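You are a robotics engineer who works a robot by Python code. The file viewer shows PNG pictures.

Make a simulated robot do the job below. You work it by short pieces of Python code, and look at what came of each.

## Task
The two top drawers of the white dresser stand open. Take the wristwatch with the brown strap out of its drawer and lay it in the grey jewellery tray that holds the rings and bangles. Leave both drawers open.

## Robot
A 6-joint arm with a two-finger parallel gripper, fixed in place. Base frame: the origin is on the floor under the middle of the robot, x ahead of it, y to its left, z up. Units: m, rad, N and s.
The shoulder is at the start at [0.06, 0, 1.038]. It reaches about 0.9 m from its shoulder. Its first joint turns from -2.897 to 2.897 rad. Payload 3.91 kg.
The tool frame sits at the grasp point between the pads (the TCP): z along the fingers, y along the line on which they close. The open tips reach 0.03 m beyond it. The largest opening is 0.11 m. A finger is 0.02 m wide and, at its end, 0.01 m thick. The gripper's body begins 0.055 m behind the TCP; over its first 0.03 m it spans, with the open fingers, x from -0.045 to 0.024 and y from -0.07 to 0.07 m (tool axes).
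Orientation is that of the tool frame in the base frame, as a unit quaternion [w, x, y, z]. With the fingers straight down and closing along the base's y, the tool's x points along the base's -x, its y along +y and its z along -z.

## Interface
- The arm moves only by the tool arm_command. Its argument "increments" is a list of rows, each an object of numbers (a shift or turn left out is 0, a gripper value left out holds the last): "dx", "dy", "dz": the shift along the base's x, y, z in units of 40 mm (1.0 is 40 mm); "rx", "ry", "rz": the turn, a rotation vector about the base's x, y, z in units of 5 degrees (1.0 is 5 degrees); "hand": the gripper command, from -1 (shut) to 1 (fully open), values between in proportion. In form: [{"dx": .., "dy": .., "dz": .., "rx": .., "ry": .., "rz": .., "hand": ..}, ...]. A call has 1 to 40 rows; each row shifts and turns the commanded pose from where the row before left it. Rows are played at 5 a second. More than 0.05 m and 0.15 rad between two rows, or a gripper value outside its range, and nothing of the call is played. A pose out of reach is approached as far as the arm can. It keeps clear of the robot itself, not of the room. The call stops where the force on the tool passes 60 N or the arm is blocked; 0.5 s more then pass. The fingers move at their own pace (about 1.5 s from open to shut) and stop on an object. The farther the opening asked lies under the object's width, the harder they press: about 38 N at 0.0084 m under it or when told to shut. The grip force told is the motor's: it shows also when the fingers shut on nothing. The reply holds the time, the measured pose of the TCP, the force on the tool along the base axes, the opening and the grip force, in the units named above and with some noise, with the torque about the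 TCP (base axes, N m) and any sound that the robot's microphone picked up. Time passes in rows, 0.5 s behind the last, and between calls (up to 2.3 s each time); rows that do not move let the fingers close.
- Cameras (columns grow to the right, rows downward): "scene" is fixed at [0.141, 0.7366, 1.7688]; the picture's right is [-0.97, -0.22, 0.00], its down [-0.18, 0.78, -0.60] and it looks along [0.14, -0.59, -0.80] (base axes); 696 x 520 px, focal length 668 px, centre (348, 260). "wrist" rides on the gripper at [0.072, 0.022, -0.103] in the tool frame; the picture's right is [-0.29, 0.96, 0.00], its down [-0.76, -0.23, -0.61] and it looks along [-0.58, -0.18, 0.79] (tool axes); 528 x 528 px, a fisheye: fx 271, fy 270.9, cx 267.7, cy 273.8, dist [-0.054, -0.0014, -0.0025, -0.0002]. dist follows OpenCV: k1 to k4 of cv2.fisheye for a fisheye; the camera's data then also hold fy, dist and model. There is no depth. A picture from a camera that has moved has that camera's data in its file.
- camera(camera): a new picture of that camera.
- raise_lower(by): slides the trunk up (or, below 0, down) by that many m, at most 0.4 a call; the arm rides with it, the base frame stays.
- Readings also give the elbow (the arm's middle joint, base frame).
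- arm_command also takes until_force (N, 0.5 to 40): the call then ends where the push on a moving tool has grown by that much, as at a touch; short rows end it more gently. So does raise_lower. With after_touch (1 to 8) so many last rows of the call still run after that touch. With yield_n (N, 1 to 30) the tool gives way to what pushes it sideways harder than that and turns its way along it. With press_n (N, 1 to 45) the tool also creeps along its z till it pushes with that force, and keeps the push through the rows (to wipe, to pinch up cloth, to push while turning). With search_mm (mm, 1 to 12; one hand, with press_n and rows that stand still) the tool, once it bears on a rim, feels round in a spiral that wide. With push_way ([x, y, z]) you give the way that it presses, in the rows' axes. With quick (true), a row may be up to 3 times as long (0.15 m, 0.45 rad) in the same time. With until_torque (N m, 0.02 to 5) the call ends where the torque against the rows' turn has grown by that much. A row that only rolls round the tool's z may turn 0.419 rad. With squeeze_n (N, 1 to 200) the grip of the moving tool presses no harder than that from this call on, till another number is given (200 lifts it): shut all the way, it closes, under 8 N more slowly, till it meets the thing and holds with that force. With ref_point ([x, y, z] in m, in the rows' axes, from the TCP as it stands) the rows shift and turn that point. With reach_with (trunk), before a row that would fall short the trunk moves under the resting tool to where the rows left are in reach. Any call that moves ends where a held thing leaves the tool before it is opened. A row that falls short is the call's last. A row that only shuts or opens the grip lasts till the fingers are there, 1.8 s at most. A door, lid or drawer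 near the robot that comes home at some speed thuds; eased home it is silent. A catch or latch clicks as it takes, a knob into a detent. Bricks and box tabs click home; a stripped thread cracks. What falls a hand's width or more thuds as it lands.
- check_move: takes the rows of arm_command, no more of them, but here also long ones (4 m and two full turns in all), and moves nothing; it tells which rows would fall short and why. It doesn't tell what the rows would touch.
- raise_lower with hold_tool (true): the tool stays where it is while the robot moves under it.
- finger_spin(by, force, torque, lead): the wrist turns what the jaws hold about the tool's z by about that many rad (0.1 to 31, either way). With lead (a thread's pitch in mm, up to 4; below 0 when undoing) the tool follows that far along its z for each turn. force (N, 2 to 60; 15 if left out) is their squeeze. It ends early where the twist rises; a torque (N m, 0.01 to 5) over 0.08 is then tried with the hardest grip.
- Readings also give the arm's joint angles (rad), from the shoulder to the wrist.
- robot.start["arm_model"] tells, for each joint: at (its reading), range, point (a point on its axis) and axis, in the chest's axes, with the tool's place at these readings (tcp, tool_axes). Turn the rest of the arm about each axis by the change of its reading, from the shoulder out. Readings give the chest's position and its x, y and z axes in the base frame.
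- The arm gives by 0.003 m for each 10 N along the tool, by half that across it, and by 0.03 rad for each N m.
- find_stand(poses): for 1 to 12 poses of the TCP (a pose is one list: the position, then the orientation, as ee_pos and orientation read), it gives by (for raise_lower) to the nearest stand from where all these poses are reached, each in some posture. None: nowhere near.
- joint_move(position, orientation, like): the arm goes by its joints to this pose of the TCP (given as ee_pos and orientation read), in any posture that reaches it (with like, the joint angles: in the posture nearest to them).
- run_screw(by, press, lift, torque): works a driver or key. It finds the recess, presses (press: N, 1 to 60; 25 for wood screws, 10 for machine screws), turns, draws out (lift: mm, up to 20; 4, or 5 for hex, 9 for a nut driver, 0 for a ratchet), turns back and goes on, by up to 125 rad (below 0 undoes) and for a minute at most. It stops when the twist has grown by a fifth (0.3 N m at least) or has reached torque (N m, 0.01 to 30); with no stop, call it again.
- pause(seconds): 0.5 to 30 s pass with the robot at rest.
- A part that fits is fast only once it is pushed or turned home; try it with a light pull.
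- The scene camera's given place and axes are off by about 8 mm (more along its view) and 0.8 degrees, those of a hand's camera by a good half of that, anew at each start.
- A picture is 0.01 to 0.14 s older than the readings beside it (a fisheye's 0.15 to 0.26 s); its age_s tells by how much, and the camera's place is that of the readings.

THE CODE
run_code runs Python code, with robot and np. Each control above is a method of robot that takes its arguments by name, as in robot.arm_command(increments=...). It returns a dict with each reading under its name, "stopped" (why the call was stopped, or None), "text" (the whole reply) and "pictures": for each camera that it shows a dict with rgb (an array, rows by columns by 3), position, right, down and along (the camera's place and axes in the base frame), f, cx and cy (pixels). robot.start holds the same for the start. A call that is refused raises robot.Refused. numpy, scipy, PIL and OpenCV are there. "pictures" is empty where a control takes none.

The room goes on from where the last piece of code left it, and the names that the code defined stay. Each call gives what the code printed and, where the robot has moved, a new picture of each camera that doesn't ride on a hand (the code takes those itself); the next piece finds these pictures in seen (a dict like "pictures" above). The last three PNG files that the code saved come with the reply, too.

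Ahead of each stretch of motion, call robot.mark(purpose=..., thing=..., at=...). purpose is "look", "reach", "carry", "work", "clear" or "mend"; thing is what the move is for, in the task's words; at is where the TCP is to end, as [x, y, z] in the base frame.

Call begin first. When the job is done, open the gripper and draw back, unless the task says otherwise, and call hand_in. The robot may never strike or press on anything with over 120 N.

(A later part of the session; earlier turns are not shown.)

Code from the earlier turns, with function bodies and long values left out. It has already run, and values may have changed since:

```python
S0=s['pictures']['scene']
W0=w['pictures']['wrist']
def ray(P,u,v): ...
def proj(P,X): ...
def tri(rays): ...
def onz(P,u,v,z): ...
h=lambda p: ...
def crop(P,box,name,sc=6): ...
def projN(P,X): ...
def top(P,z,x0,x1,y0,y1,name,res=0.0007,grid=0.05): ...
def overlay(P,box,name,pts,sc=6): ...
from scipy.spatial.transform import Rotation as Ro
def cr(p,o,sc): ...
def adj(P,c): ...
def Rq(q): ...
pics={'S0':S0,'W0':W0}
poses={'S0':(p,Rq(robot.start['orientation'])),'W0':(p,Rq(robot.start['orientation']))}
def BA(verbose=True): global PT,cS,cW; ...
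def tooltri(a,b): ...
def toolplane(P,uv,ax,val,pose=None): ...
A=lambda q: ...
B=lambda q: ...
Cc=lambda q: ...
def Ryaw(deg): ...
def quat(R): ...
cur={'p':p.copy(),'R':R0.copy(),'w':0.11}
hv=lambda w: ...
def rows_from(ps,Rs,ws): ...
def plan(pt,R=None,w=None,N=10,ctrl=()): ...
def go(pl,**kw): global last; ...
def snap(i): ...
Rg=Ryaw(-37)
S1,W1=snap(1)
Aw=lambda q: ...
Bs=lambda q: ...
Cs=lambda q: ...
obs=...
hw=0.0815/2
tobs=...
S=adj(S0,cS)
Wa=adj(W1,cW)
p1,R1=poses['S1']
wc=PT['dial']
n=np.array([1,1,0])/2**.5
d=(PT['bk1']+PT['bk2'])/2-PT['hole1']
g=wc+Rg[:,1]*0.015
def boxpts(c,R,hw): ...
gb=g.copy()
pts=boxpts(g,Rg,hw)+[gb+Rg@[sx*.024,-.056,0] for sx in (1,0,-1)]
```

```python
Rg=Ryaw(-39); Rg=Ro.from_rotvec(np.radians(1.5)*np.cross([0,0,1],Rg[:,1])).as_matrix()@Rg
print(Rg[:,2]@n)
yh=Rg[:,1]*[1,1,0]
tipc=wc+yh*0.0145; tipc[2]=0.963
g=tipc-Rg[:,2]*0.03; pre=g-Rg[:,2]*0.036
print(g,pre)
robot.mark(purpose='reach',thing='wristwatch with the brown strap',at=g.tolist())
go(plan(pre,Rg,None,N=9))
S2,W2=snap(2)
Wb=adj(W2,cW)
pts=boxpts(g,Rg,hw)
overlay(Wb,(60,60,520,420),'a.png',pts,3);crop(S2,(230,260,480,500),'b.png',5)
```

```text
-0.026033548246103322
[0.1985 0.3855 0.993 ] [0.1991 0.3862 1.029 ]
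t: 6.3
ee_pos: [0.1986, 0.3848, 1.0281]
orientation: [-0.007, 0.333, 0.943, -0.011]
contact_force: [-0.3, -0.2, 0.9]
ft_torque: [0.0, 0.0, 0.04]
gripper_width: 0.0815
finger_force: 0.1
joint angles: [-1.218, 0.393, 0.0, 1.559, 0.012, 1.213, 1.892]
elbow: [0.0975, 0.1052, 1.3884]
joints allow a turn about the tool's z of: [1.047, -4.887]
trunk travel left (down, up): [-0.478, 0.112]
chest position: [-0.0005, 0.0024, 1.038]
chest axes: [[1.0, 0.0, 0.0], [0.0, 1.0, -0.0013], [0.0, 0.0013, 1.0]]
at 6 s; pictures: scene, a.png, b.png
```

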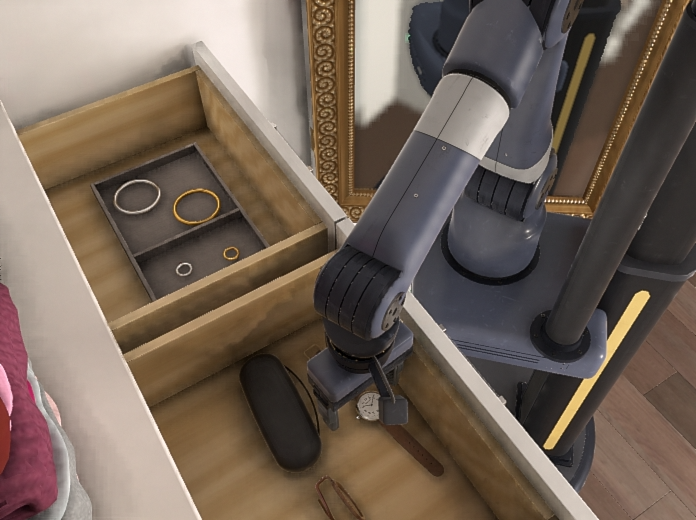

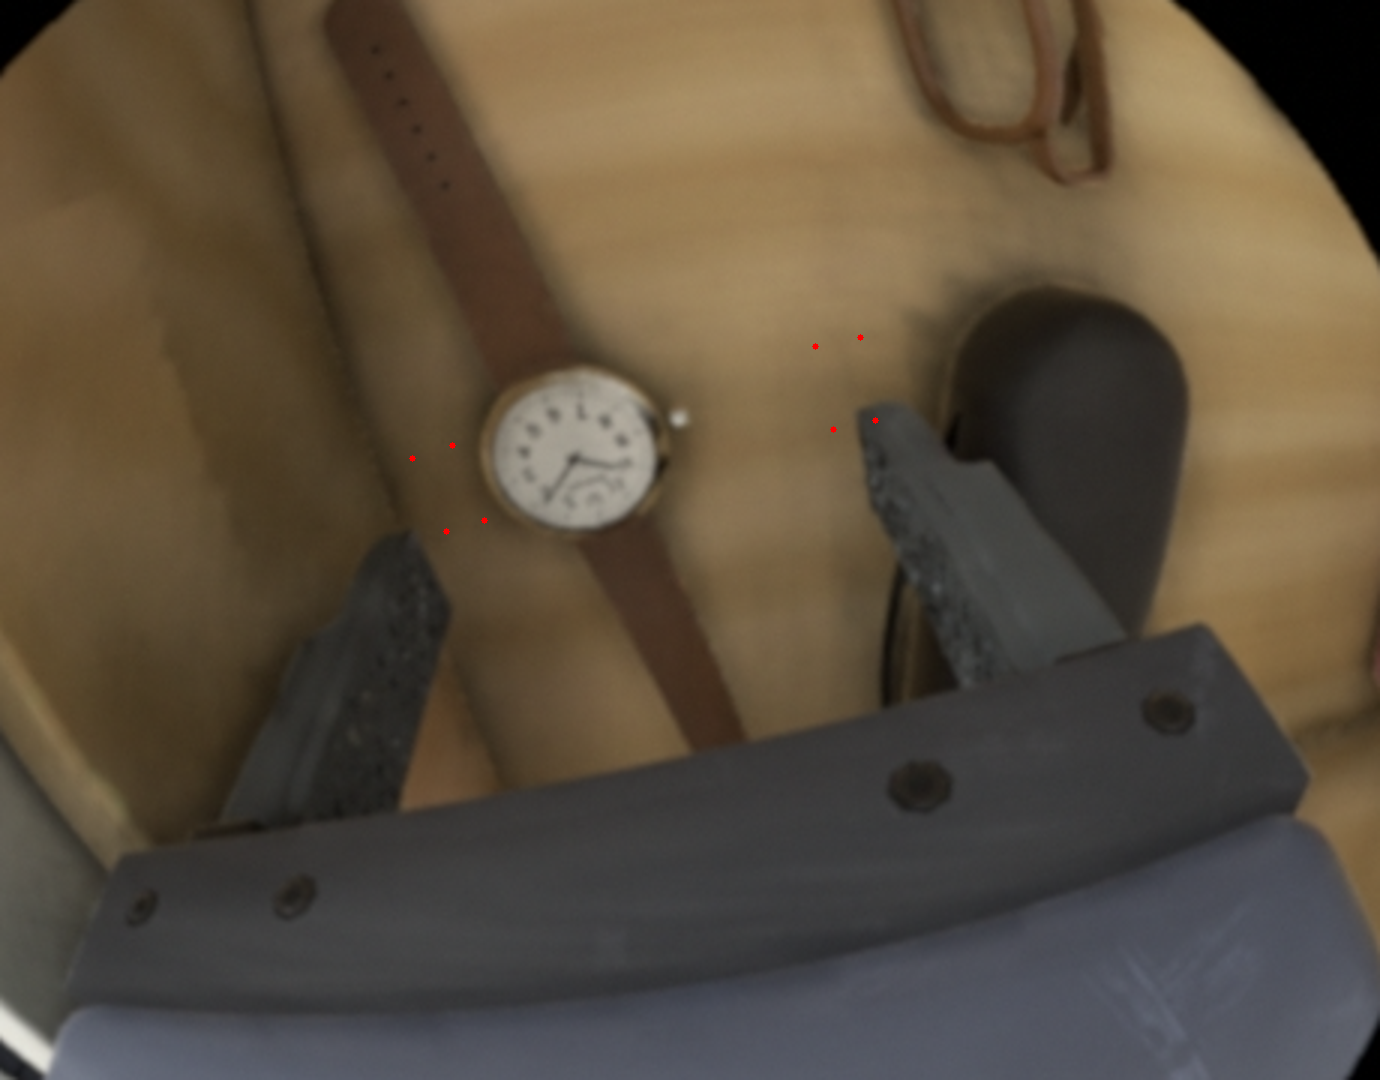

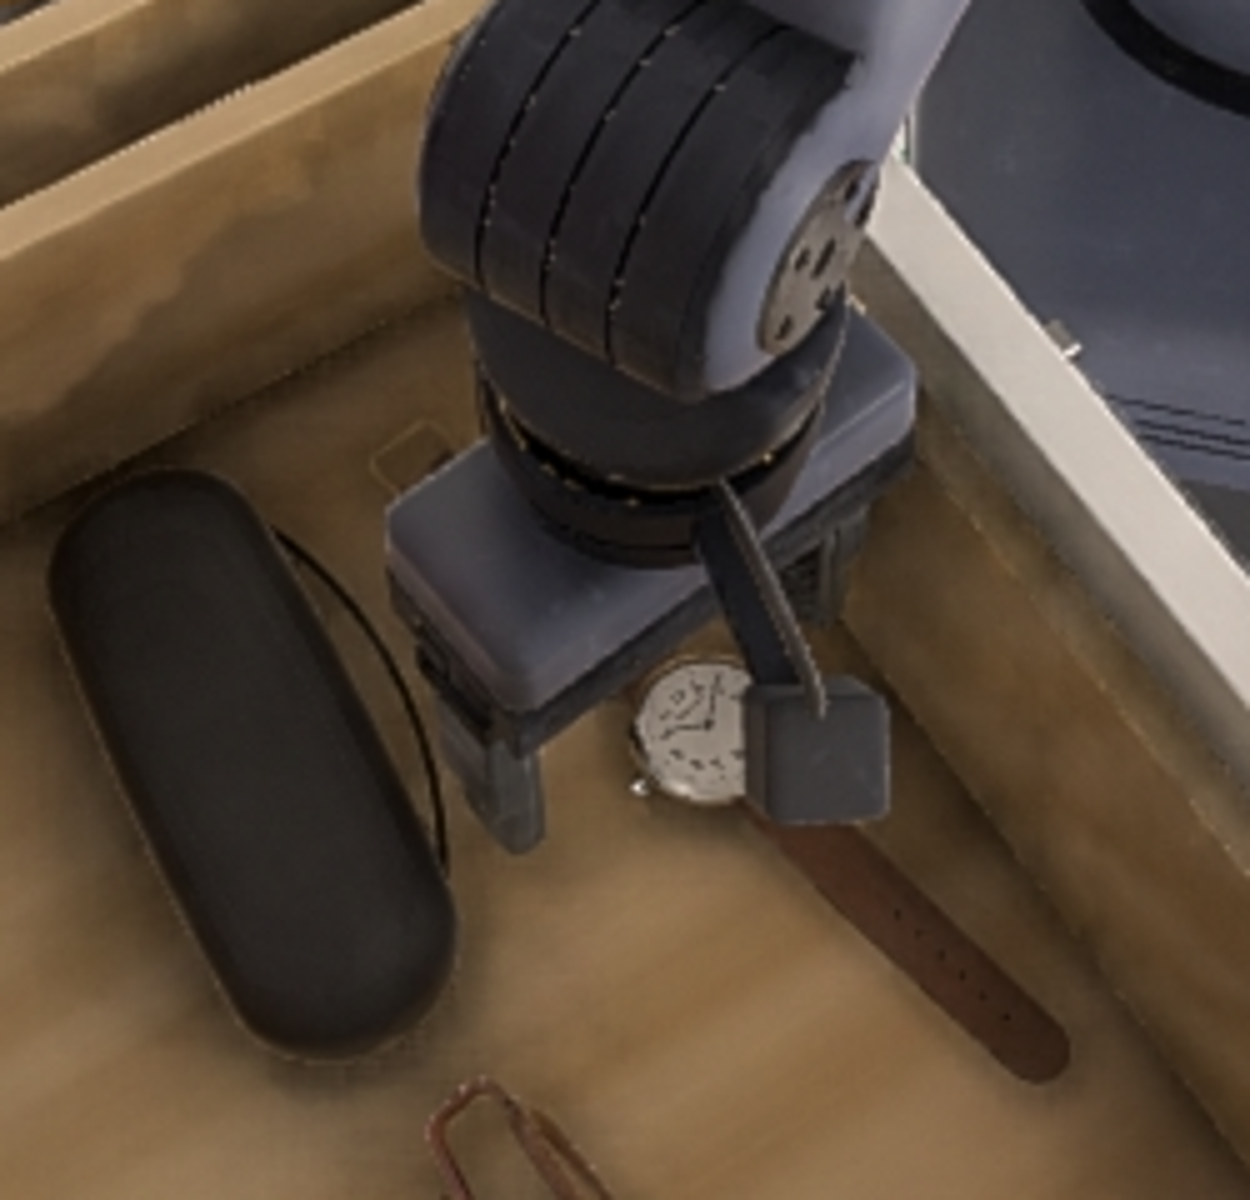

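```python
A2=lambda q:cr(q,(60,60),3)
obs+=[('dial','W2',A2((576,458)),.5),('crown','W2',A2((679,418)),1),('hole1','W2',A2((376,49)),.5),('hole6','W2',A2((446,185)),.5)]
BA()
S=adj(S0,cS);Wb=adj(W2,cW);p2,R2=poses['W2'];wc=PT['dial']
print('dial in tool',R2.T@(wc-p2))
for z in (1.07,1.075,1.08): print([R2.T@(onz(Wb,*A2(q),z)-p2) for q in ((0,630),(110,790),(150,842))])
```

```text
res (0.01, -0.055, 0.03) W0 [ 2.367  -1.5744]
  res (-0.01, -0.055, 0.03) W0 [3.4359 0.3042]
  res (0.01, 0.04075, 0.03) S1 [1.8876 0.1473]
  res (-0.01, -0.04075, 0.03) W1 [-0.5859  1.8369]
cost 22.385545387817743 [-0.0101  0.0006  0.0019  0.006   0.0035  0.0222] [ 0.0062 -0.0029 -0.0021 -0.0025  0.0031  0.0082]
bk1 [0.2809 0.3225 0.9626] [0.001  0.0011 0.002 ]
bk2 [0.2725 0.3098 0.9627] [0.0009 0.0012 0.0021]
c1 [ 0.5639 -0.0073  0.9807] [0.0023 0.0021 0.0033]
crown [0.2015 0.3934 0.9669] [0.001  0.0014 0.004 ]
dial [0.1886 0.3736 0.9679] [0.0007 0.0015 0.0036]
div [0.4466 0.1125 0.9831] [0.0012 0.0011 0.0021]
fc [0.2596 0.2341 0.9582] [0.003  0.0083 0.0127]
gb [0.5178 0.1111 0.9691] [0.0015 0.0012 0.0021]
gr [0.4364 0.186  0.9687] [0.0011 0.0011 0.0017]
hole1 [0.104  0.4289 0.9627] [0.0007 0.0006 0.0019]
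hole6 [0.1336 0.4094 0.9626] [0.0006 0.0006 0.002 ]
sb [0.6157 0.113  0.969 ] [0.0018 0.0014 0.0021]
seam [0.2608 0.1946 1.1058] [0.0012 0.0013 0.0015]
seam2 [0.2721 0.2061 1.1059] [0.0011 0.0013 0.0015]
sr [0.4937 0.2284 0.9687] [0.0012 0.0011 0.0017]
dial in tool [ 0.0004 -0.0134  0.0606]
[array([ 0.0463, -0.0656, -0.04  ]), array([ 0.0195, -0.0673, -0.0401]), array([ 0.009 , -0.0683, -0.0401])]
[array([ 0.048 , -0.0582, -0.0452]), array([ 0.0235, -0.0597, -0.0453]), array([ 0.014 , -0.0607, -0.0453])]
[array([ 0.0497, -0.0508, -0.0503]), array([ 0.0276, -0.0522, -0.0504]), array([ 0.0191, -0.053 , -0.0505])]
at 6 s; pictures: none, as the robot has not moved
```

```python
g2=g+np.array([0.0004,0.0006,-0.0003])
r=go(plan(g2,Rg,None,N=8),until_force=3)
S3,W3=snap(3)
crop(W3,(60,60,520,420),'a.png',3);crop(S3,(230,260,480,500),'b.png',4)
```

```text
t: 8.7
ee_pos: [0.1996, 0.3854, 0.9976]
orientation: [-0.006, 0.333, 0.943, -0.011]
contact_force: [0.3, -0.1, -1.4]
ft_torque: [-0.01, 0.02, 0.01]
gripper_width: 0.0815
finger_force: 0.0
joint angles: [-1.216, 0.436, 0.0, 1.604, 0.012, 1.122, 1.89]
elbow: [0.1024, 0.12, 1.3804]
joints allow a turn about the tool's z of: [1.047, -4.887]
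trunk travel left (down, up): [-0.478, 0.112]
chest position: [-0.0005, 0.0024, 1.038]
chest axes: [[1.0, 0.0, 0.0], [0.0, 1.0, -0.0013], [0.0, 0.0013, 1.0]]
stopped in row 8: the force on the tool changed by as much as was asked; the commanded pose now lies on the row's line, as far along as the tool got
at 9 s; pictures: scene, a.png, b.png
```

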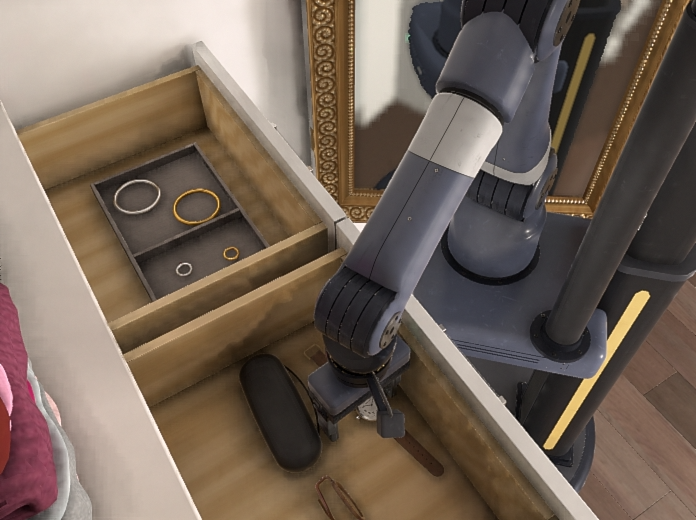

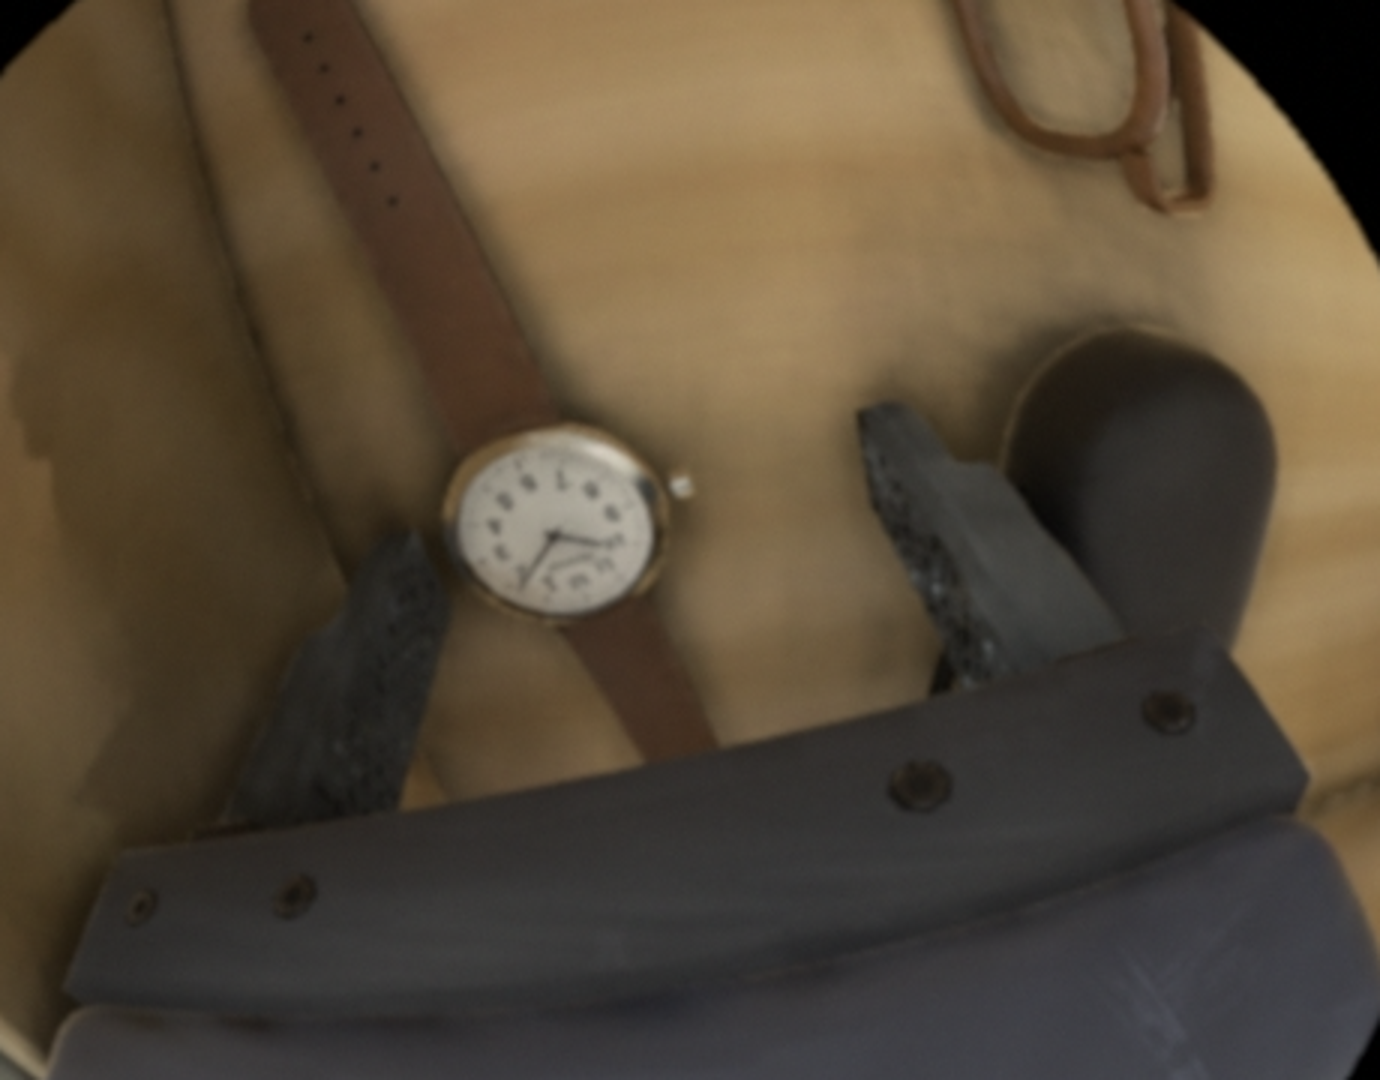

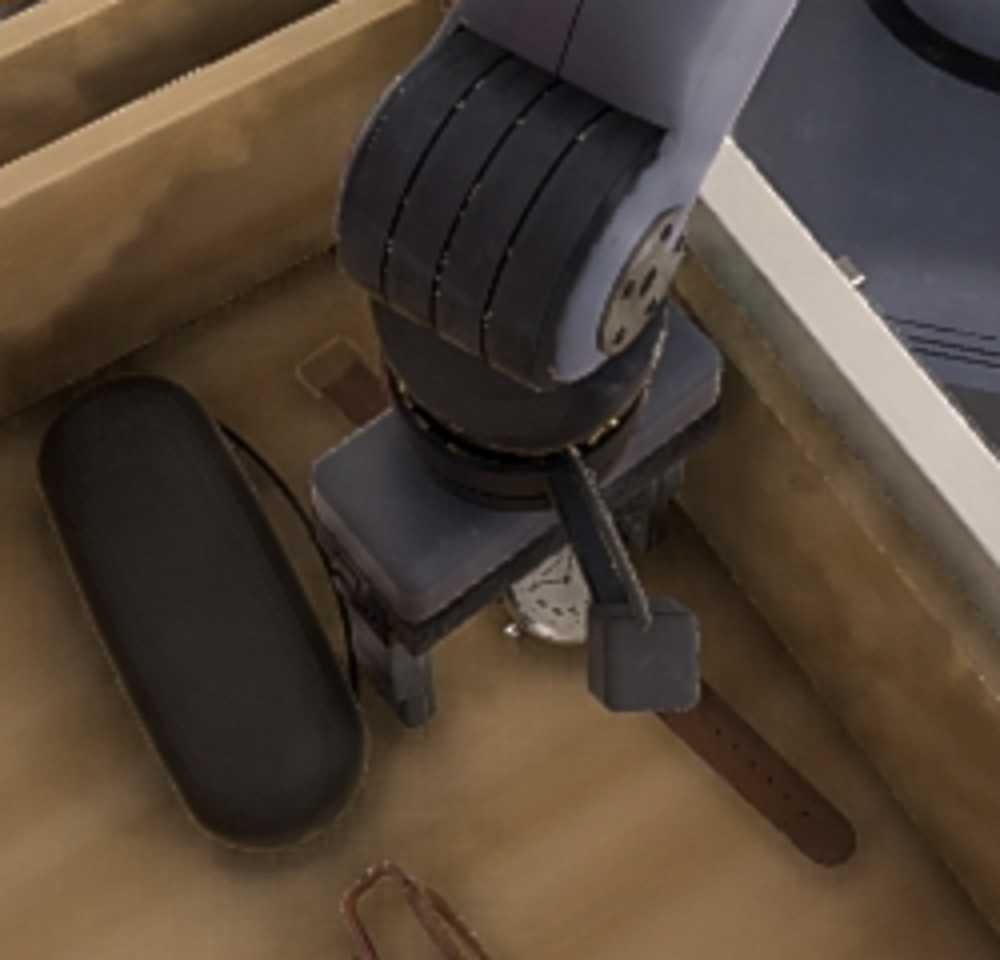

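```python
obs+=[('dial','W3',A2((555,536)),.5),('crown','W3',A2((682,487)),1),('hole1','W3',A2((308,37)),.5),('hole6','W3',A2((393,201)),.5)]
tobs+=[((.01,hw,.03),'S3',cr((436,708),(230,260),4),.8),((.01,hw,.03),'S2',cr((545,836),(230,260),5),.8)]
BA()
p3,R3=poses['W3']
for k in ('dial','crown','hole1','hole6'):
    print(k,R3.T@(PT[k]-p3), tri([ray(adj(pics[o[1]],cW),*o[2]) for o in obs if o[0]==k and o[1][0]=='W']))
im=(np.clip((W3['rgb']/255.)**0.6,0,1)*255).astype('u1');crop({'rgb':im},(160,160,400,300),'a.png',6)
```

```text
res dial W2 [0.3101 1.1523]
  res (0.01, -0.055, 0.03) W0 [ 2.8526 -1.546 ]
  res (-0.01, -0.055, 0.03) W0 [3.8476 0.2828]
  res (-0.01, 0.055, 0.03) W0 [0.6408 1.5505]
  res (0.01, 0.04075, 0.03) S1 [1.2869 0.0845]
  res (-0.01, -0.04075, 0.03) W1 [-0.1518  1.8142]
  res (0.01, 0.04075, 0.03) S2 [1.663  0.1033]
cost 30.59992141862954 [-0.0084 -0.0012  0.0012  0.0077  0.0049  0.0231] [ 0.0061  0.0002 -0.0014 -0.0032  0.0031  0.0077]
bk1 [0.2805 0.3231 0.964 ] [0.0009 0.001  0.0018]
bk2 [0.2721 0.3104 0.964 ] [0.0009 0.0011 0.0018]
c1 [ 0.5637 -0.0065  0.9817] [0.0022 0.002  0.0032]
crown [0.2009 0.3947 0.9714] [0.0009 0.0012 0.0032]
dial [0.1879 0.3759 0.9743] [0.0006 0.0012 0.0025]
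div [0.4463 0.113  0.9839] [0.0012 0.0011 0.0021]
fc [0.2594 0.235  0.9598] [0.003  0.0084 0.0129]
gb [0.5174 0.1118 0.9701] [0.0014 0.0012 0.002 ]
gr [0.436  0.1865 0.9696] [0.0011 0.001  0.0016]
hole1 [0.1041 0.4291 0.9641] [0.0006 0.0005 0.0016]
hole6 [0.1337 0.4096 0.9638] [0.0005 0.0006 0.0017]
sb [0.6153 0.1137 0.9701] [0.0018 0.0013 0.002 ]
seam [0.2605 0.1947 1.106 ] [0.0012 0.0013 0.0015]
seam2 [0.2717 0.2063 1.1061] [0.0011 0.0013 0.0015]
sr [0.4932 0.229  0.9697] [0.0012 0.0011 0.0016]
dial [ 0.0031 -0.0142  0.0237] (array([0.1883, 0.375 , 0.9722]), [np.float64(0.0003140847308306594), np.float64(0.0007826939361823633), np.float64(0.0004742063064541091)])
crown [0.0047 0.0087 0.026 ] (array([0.2013, 0.3943, 0.97  ]), [np.float64(0.0003104329512080937), np.float64(0.0008253946571654987), np.float64(0.0005194058077335425)])
hole1 [ 0.1016 -0.0252  0.0346] (array([0.1054, 0.4292, 0.9674]), [np.float64(0.00035166421680408024), np.float64(0.0002629677803134786), np.float64(0.00020353926549206491)])
hole6 [ 0.0663 -0.0217  0.0346] (array([0.1339, 0.4095, 0.9638]), [np.float64(0.0003906056530870507), np.float64(0.00042179736883734837), np.float64(5.6445559803234725e-05)])
at 9 s; pictures: a.png
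```

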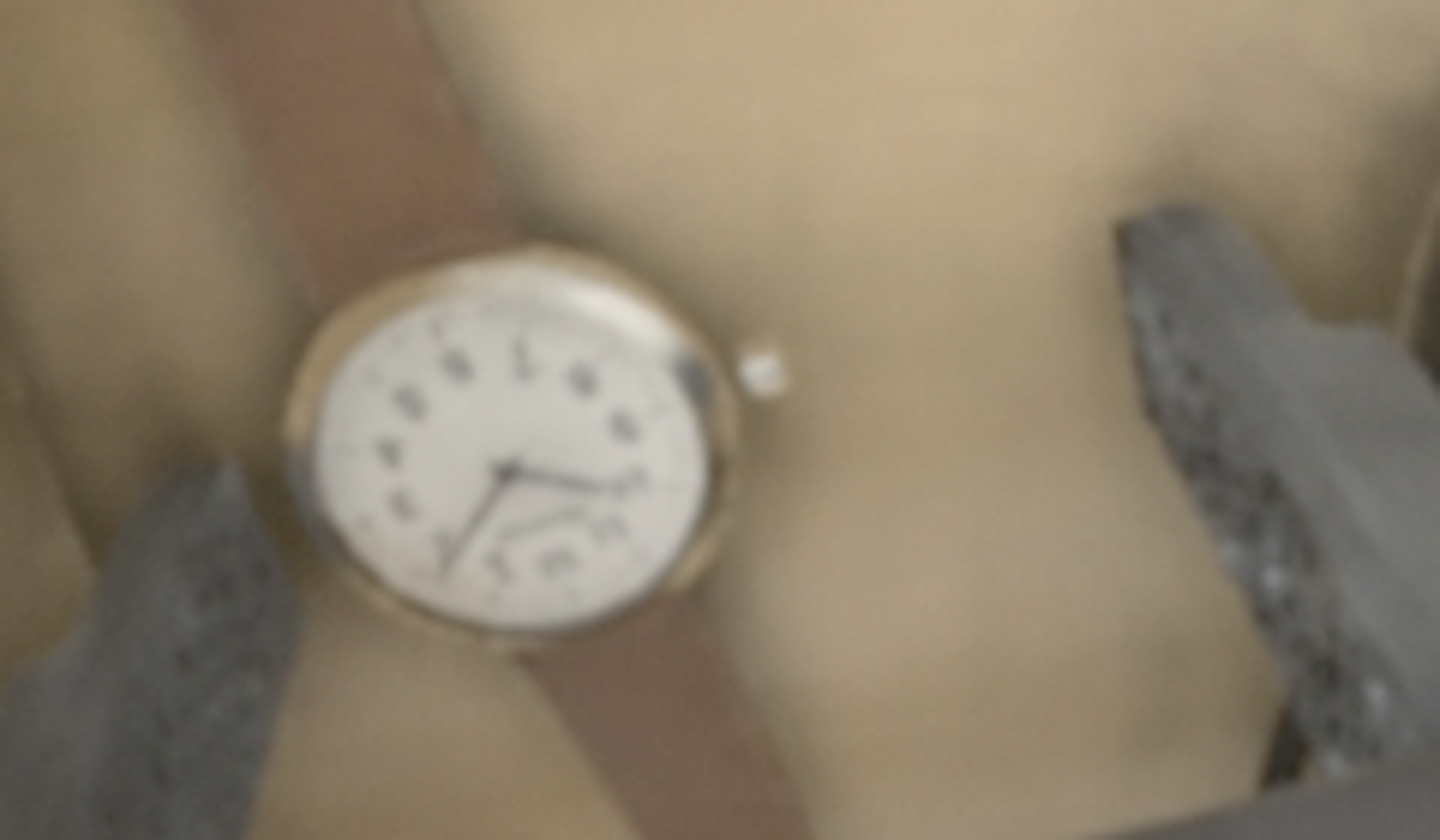

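```python
cur['R']=Rg
gp=cur['p']+Rg[:,0]*0.002+[0,0,-0.001]
robot.mark(purpose='reach',thing='wristwatch with the brown strap',at=gp.tolist())
pl=plan(gp,Rg,0.05,N=4); pl=(pl[0]+[dict(hand=-1)],pl[1],pl[2],0.0)
r=go(pl,squeeze_n=20)
S4,W4=snap(4)
def gam(P): return {'rgb':(np.clip((P['rgb']/255.)**0.7,0,1)*255).astype('u1')}
crop(gam(W4),(60,60,520,420),'a.png',3);crop(S4,(230,260,480,500),'b.png',4)
```

```text
t: 11.3
ee_pos: [0.1954, 0.3867, 0.9961]
orientation: [-0.002, 0.333, 0.943, -0.012]
contact_force: [-0.1, 0.3, 1.8]
ft_torque: [-0.01, 0.0, 0.01]
gripper_width: 0.0383
finger_force: 18.3
joint angles: [-1.227, 0.44, 0.0, 1.602, 0.009, 1.122, 1.902]
elbow: [0.103, 0.1203, 1.3778]
joints allow a turn about the tool's z of: [1.047, -4.887]
trunk travel left (down, up): [-0.478, 0.112]
chest position: [-0.0006, 0.0024, 1.038]
chest axes: [[1.0, 0.0001, 0.0], [-0.0001, 1.0, -0.0012], [0.0, 0.0012, 1.0]]
at 11 s; pictures: scene, a.png, b.png
```

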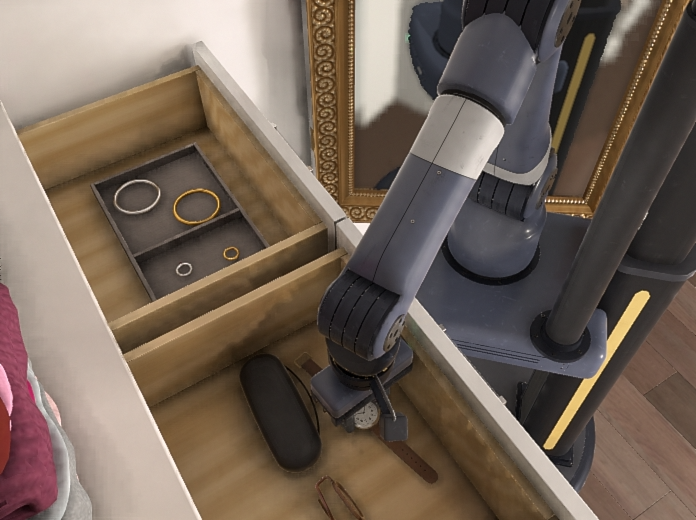

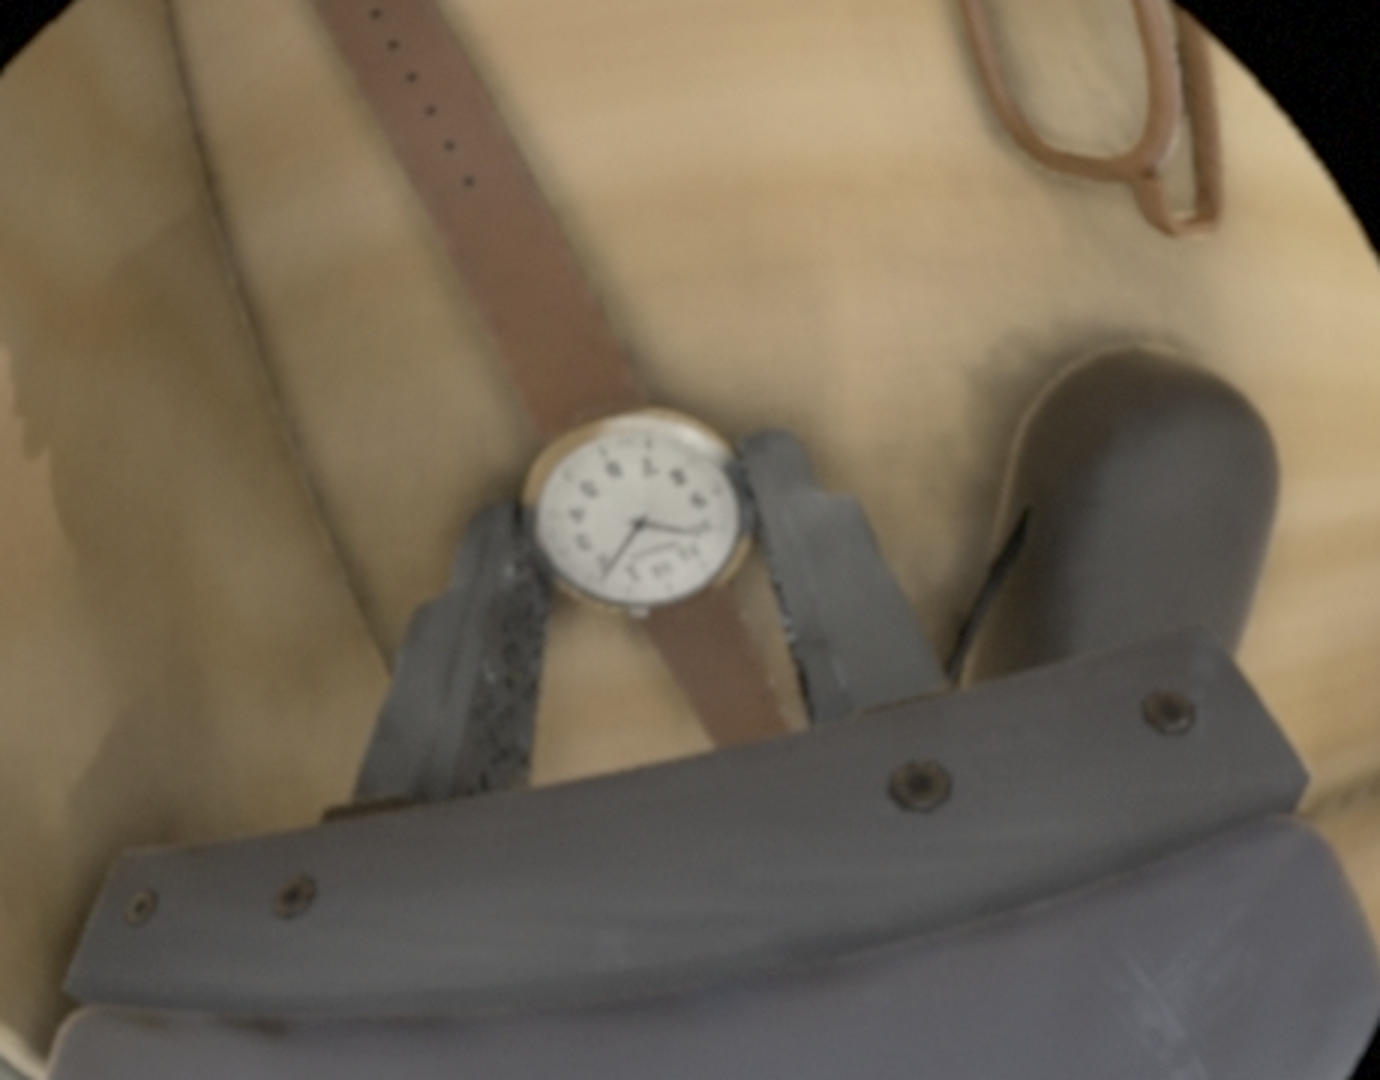

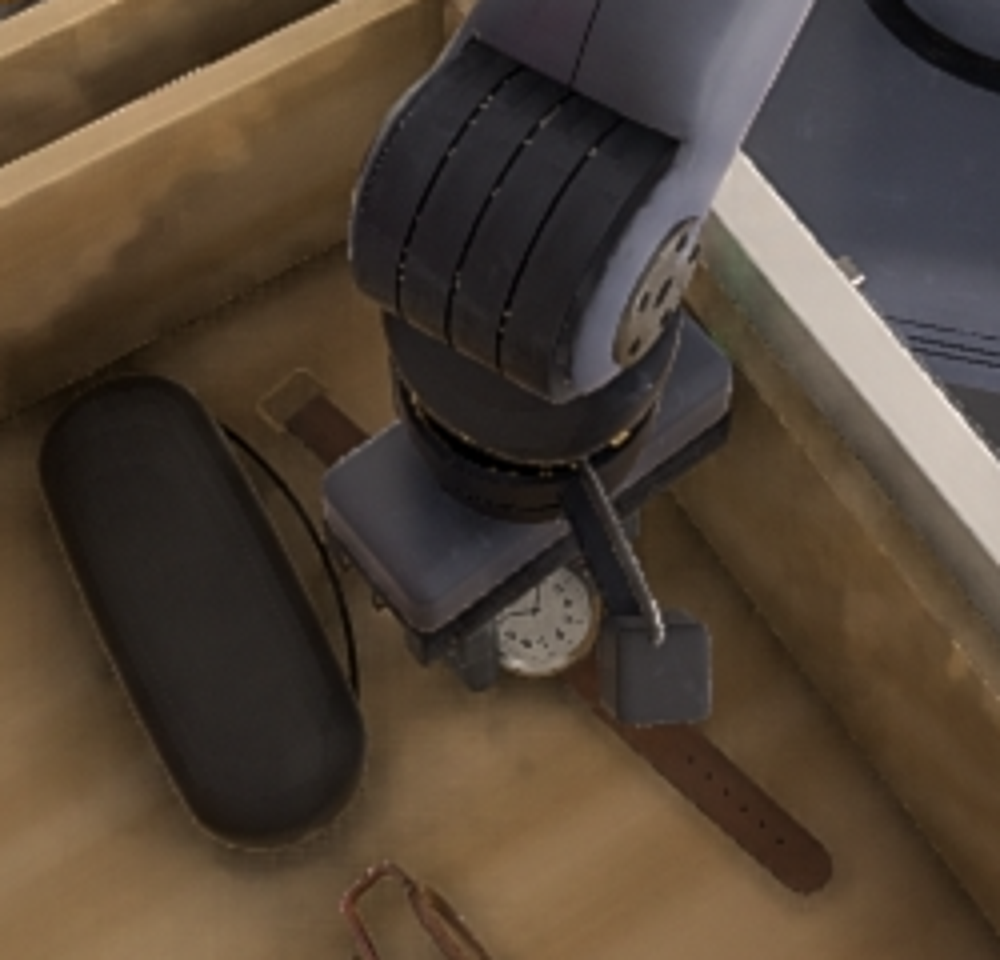

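```python
cur['p']=np.array(last['ee_pos']);cur['R']=Rq(last['orientation']);Rgr=cur['R'].copy();pgr=cur['p'].copy()
up=cur['p']+n*0.025; up[2]=1.17
robot.mark(purpose='carry',thing='wristwatch with the brown strap',at=up.tolist())
r=go(plan(up,None,None,N=11))
S5,W5=snap(5)
crop(W5,(0,0,528,528),'a.png',2);crop(S5,(200,240,480,500),'b.png',4)
```

```text
t: 13.3
ee_pos: [0.212, 0.3996, 1.1354]
orientation: [-0.003, 0.332, 0.943, -0.011]
contact_force: [0.0, 0.6, 0.5]
ft_torque: [0.04, -0.01, -0.01]
gripper_width: 0.0237
finger_force: 0.4
joint angles: [-1.201, 0.351, 0.0, 1.279, 0.007, 1.534, 1.88]
elbow: [0.0961, 0.0895, 1.3891]
joints allow a turn about the tool's z of: [1.047, -4.887]
trunk travel left (down, up): [-0.478, 0.112]
chest position: [-0.0005, 0.0024, 1.038]
chest axes: [[1.0, 0.0, 0.0], [0.0, 1.0, -0.0013], [0.0, 0.0013, 1.0]]
stopped in row 9: the held thing left the tool; the commanded pose is now the measured one
at 13 s; pictures: scene, a.png, b.png
```

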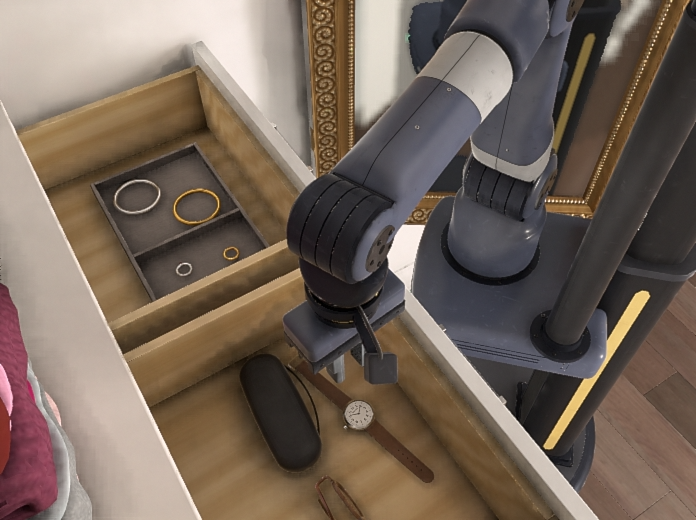

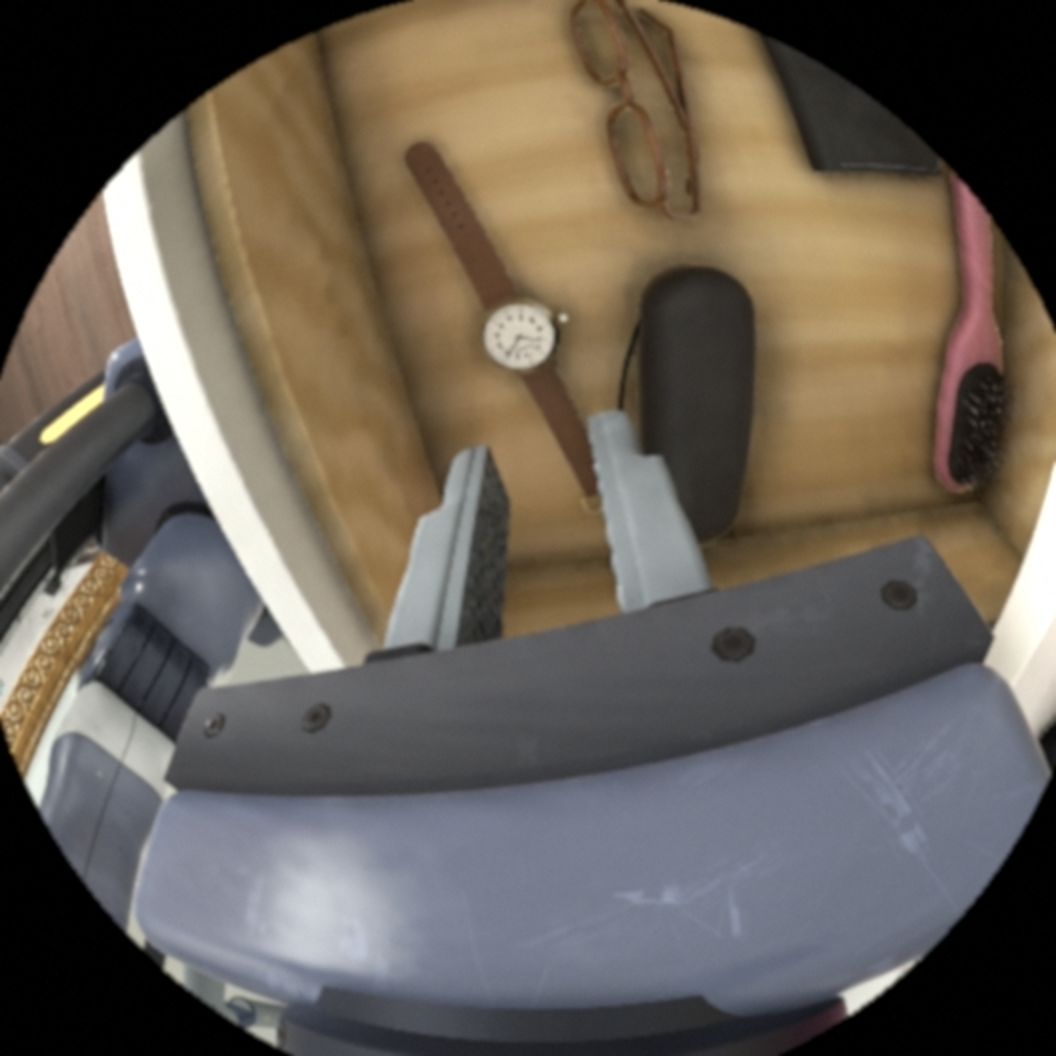

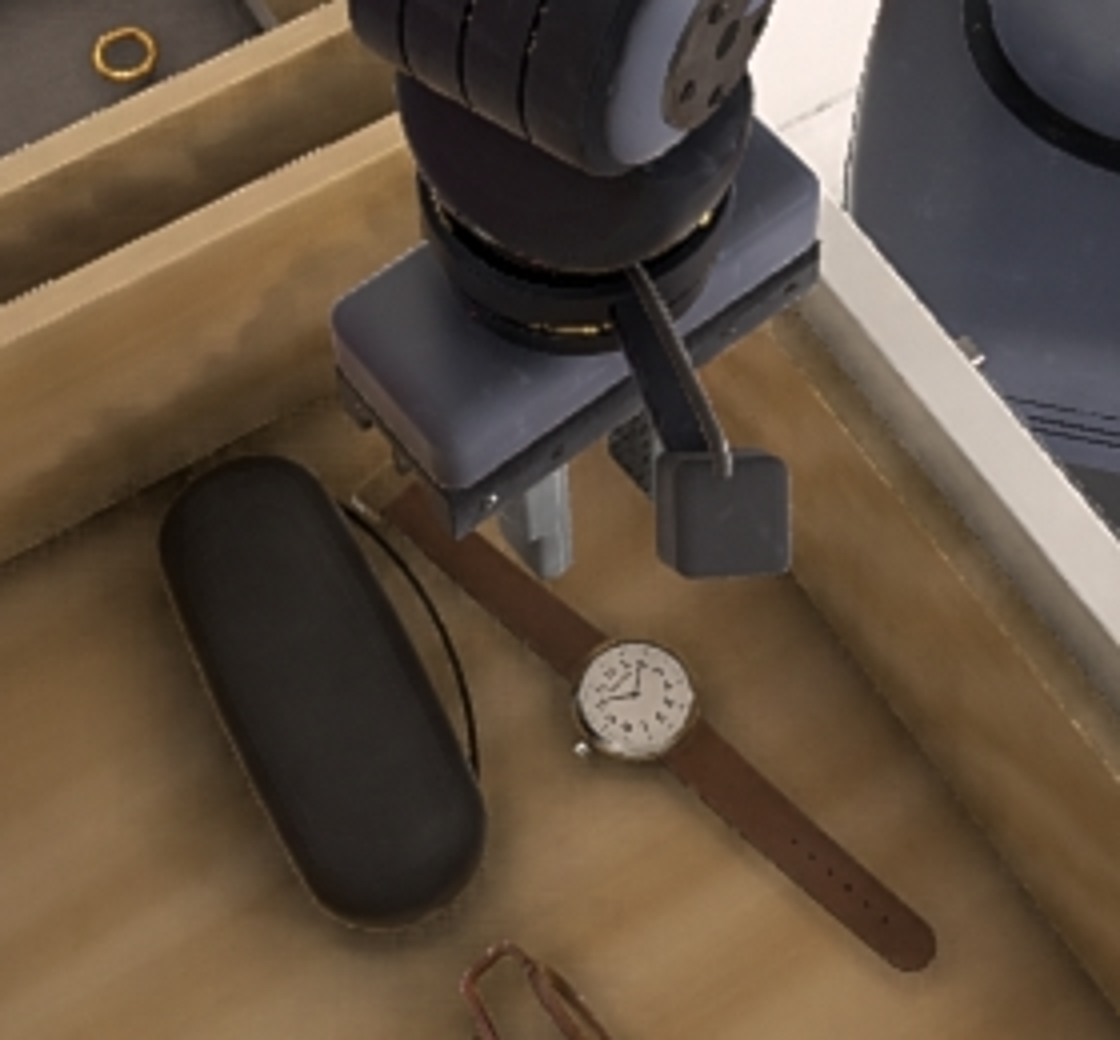

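```python
crop(W5,(180,50,380,270),'a.png',5)
S=adj(S0,cS);W5a=adj(W5,cW)
for z in (0.970,0.974): print(onz(S,*cr((637,694),(200,240),4),z),onz(W5a,*h((520,337)),z))
# floor edge line across wrist pictures
E={'W1':[Aw((88,0)),Aw((225,630))],'W2':[A2((248,10)),A2((315,270))],'W3':[A2((168,10)),A2((240,288))],'W4':[A2((168,10)),A2((240,288))],'W5':[h((321,35)),h((375,290))]}
for z in (.955,.96,.965): print(z,{k:[round(float(onz(adj(pics[k],cW),*q,z)@n),4) for q in v] for k,v in E.items()})
print(PT['hole1'],PT['hole6'],np.linalg.norm(PT['hole1']-PT['hole6']))
```

```text
[0.2003 0.3888 0.97  ] [0.201  0.3904 0.97  ]
[0.2    0.3905 0.974 ] [0.2006 0.3914 0.974 ]
0.955 {'W1': [0.3493, 0.3499], 'W2': [0.3476, 0.3478], 'W3': [0.3468, 0.3473], 'W4': [0.3455, 0.3459], 'W5': [0.3507, 0.3474]}
0.96 {'W1': [0.3506, 0.3512], 'W2': [0.3499, 0.35], 'W3': [0.3497, 0.3501], 'W4': [0.3483, 0.3487], 'W5': [0.3524, 0.3492]}
0.965 {'W1': [0.3518, 0.3524], 'W2': [0.3521, 0.3523], 'W3': [0.3525, 0.3529], 'W4': [0.3512, 0.3516], 'W5': [0.3541, 0.351]}
[0.1041 0.4291 0.9641] [0.1337 0.4096 0.9638] 0.03549799462112659
at 13 s; pictures: a.png
```

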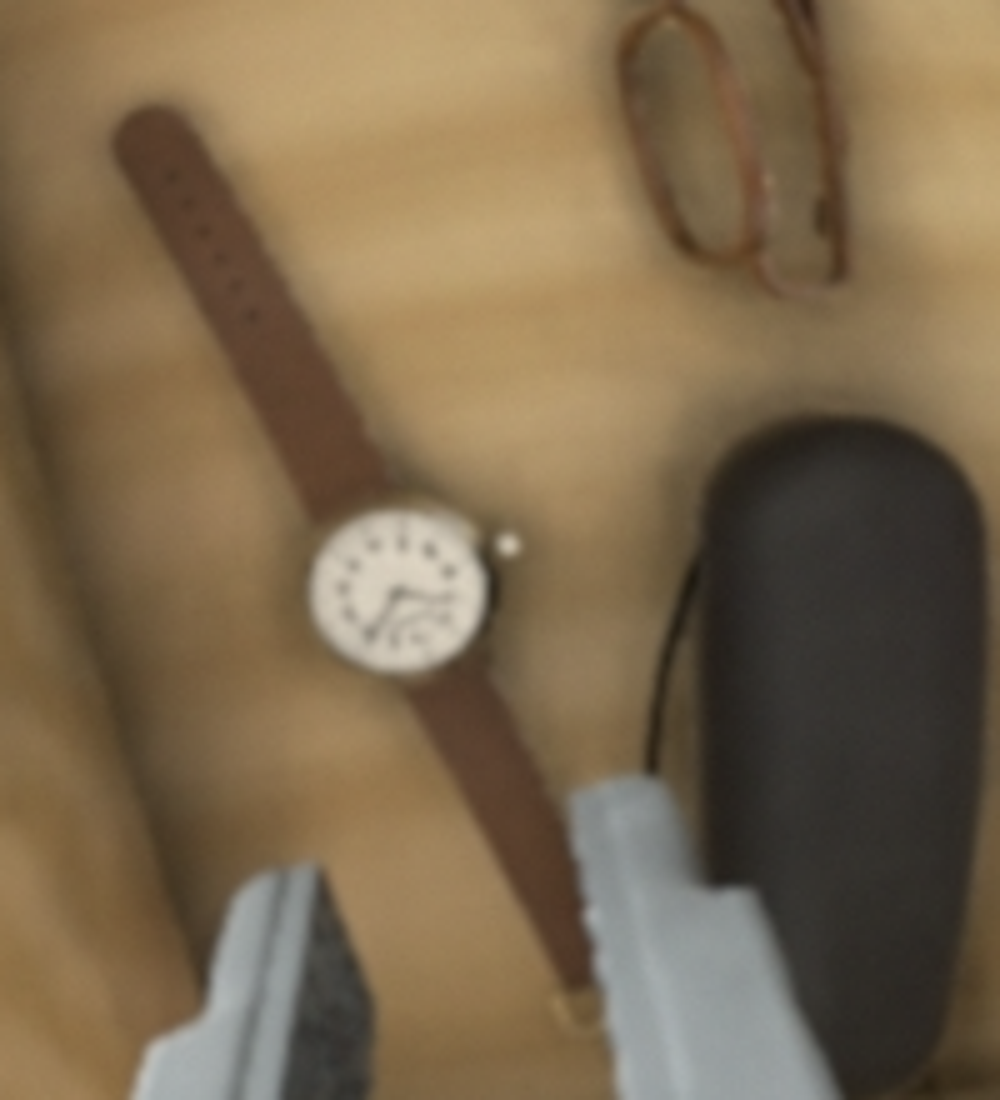

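```python
A5=lambda q:cr(q,(180,50),5)
wc=np.array([0.2003,0.3905,0.973]); d=wc-onz(W5a,*A5((171,176)),.966); print(np.degrees(np.arctan2(d[1],d[0])))
Rg=Ryaw(-34)
robot.mark(purpose='mend',thing='wristwatch with the brown strap',at=[0.2003,0.3905,0.993])
pl=plan([wc[0],wc[1]+0.0005,1.008],Rg,None,N=10,ctrl=[[wc[0]+.003,wc[1]+.003,1.08]])
for row in pl[0]: row['hand']=hv(0.058)
cur['w']=0.058
r=go(pl)
S6,W6=snap(6)
overlay({**adj(W6,cW),**gam(W6)},(60,60,520,420),'a.png',boxpts(np.r_[r['ee_pos'][:2],0.993],Rg,0.029),3)
```

```text
-30.237647828736872
t: 16.0
ee_pos: [0.2023, 0.3905, 1.0077]
orientation: [-0.003, 0.293, 0.956, -0.001]
contact_force: [-0.3, 0.2, 0.7]
ft_torque: [0.04, 0.0, -0.01]
gripper_width: 0.0577
finger_force: 0.1
joint angles: [-1.216, 0.421, 0.0, 1.585, 0.007, 1.136, 1.81]
elbow: [0.1001, 0.1146, 1.383]
joints allow a turn about the tool's z of: [1.047, -4.712]
trunk travel left (down, up): [-0.478, 0.112]
chest position: [-0.0005, 0.0025, 1.038]
chest axes: [[1.0, 0.0, 0.0], [0.0, 1.0, -0.0013], [0.0, 0.0013, 1.0]]
at 16 s; pictures: scene, a.png
```

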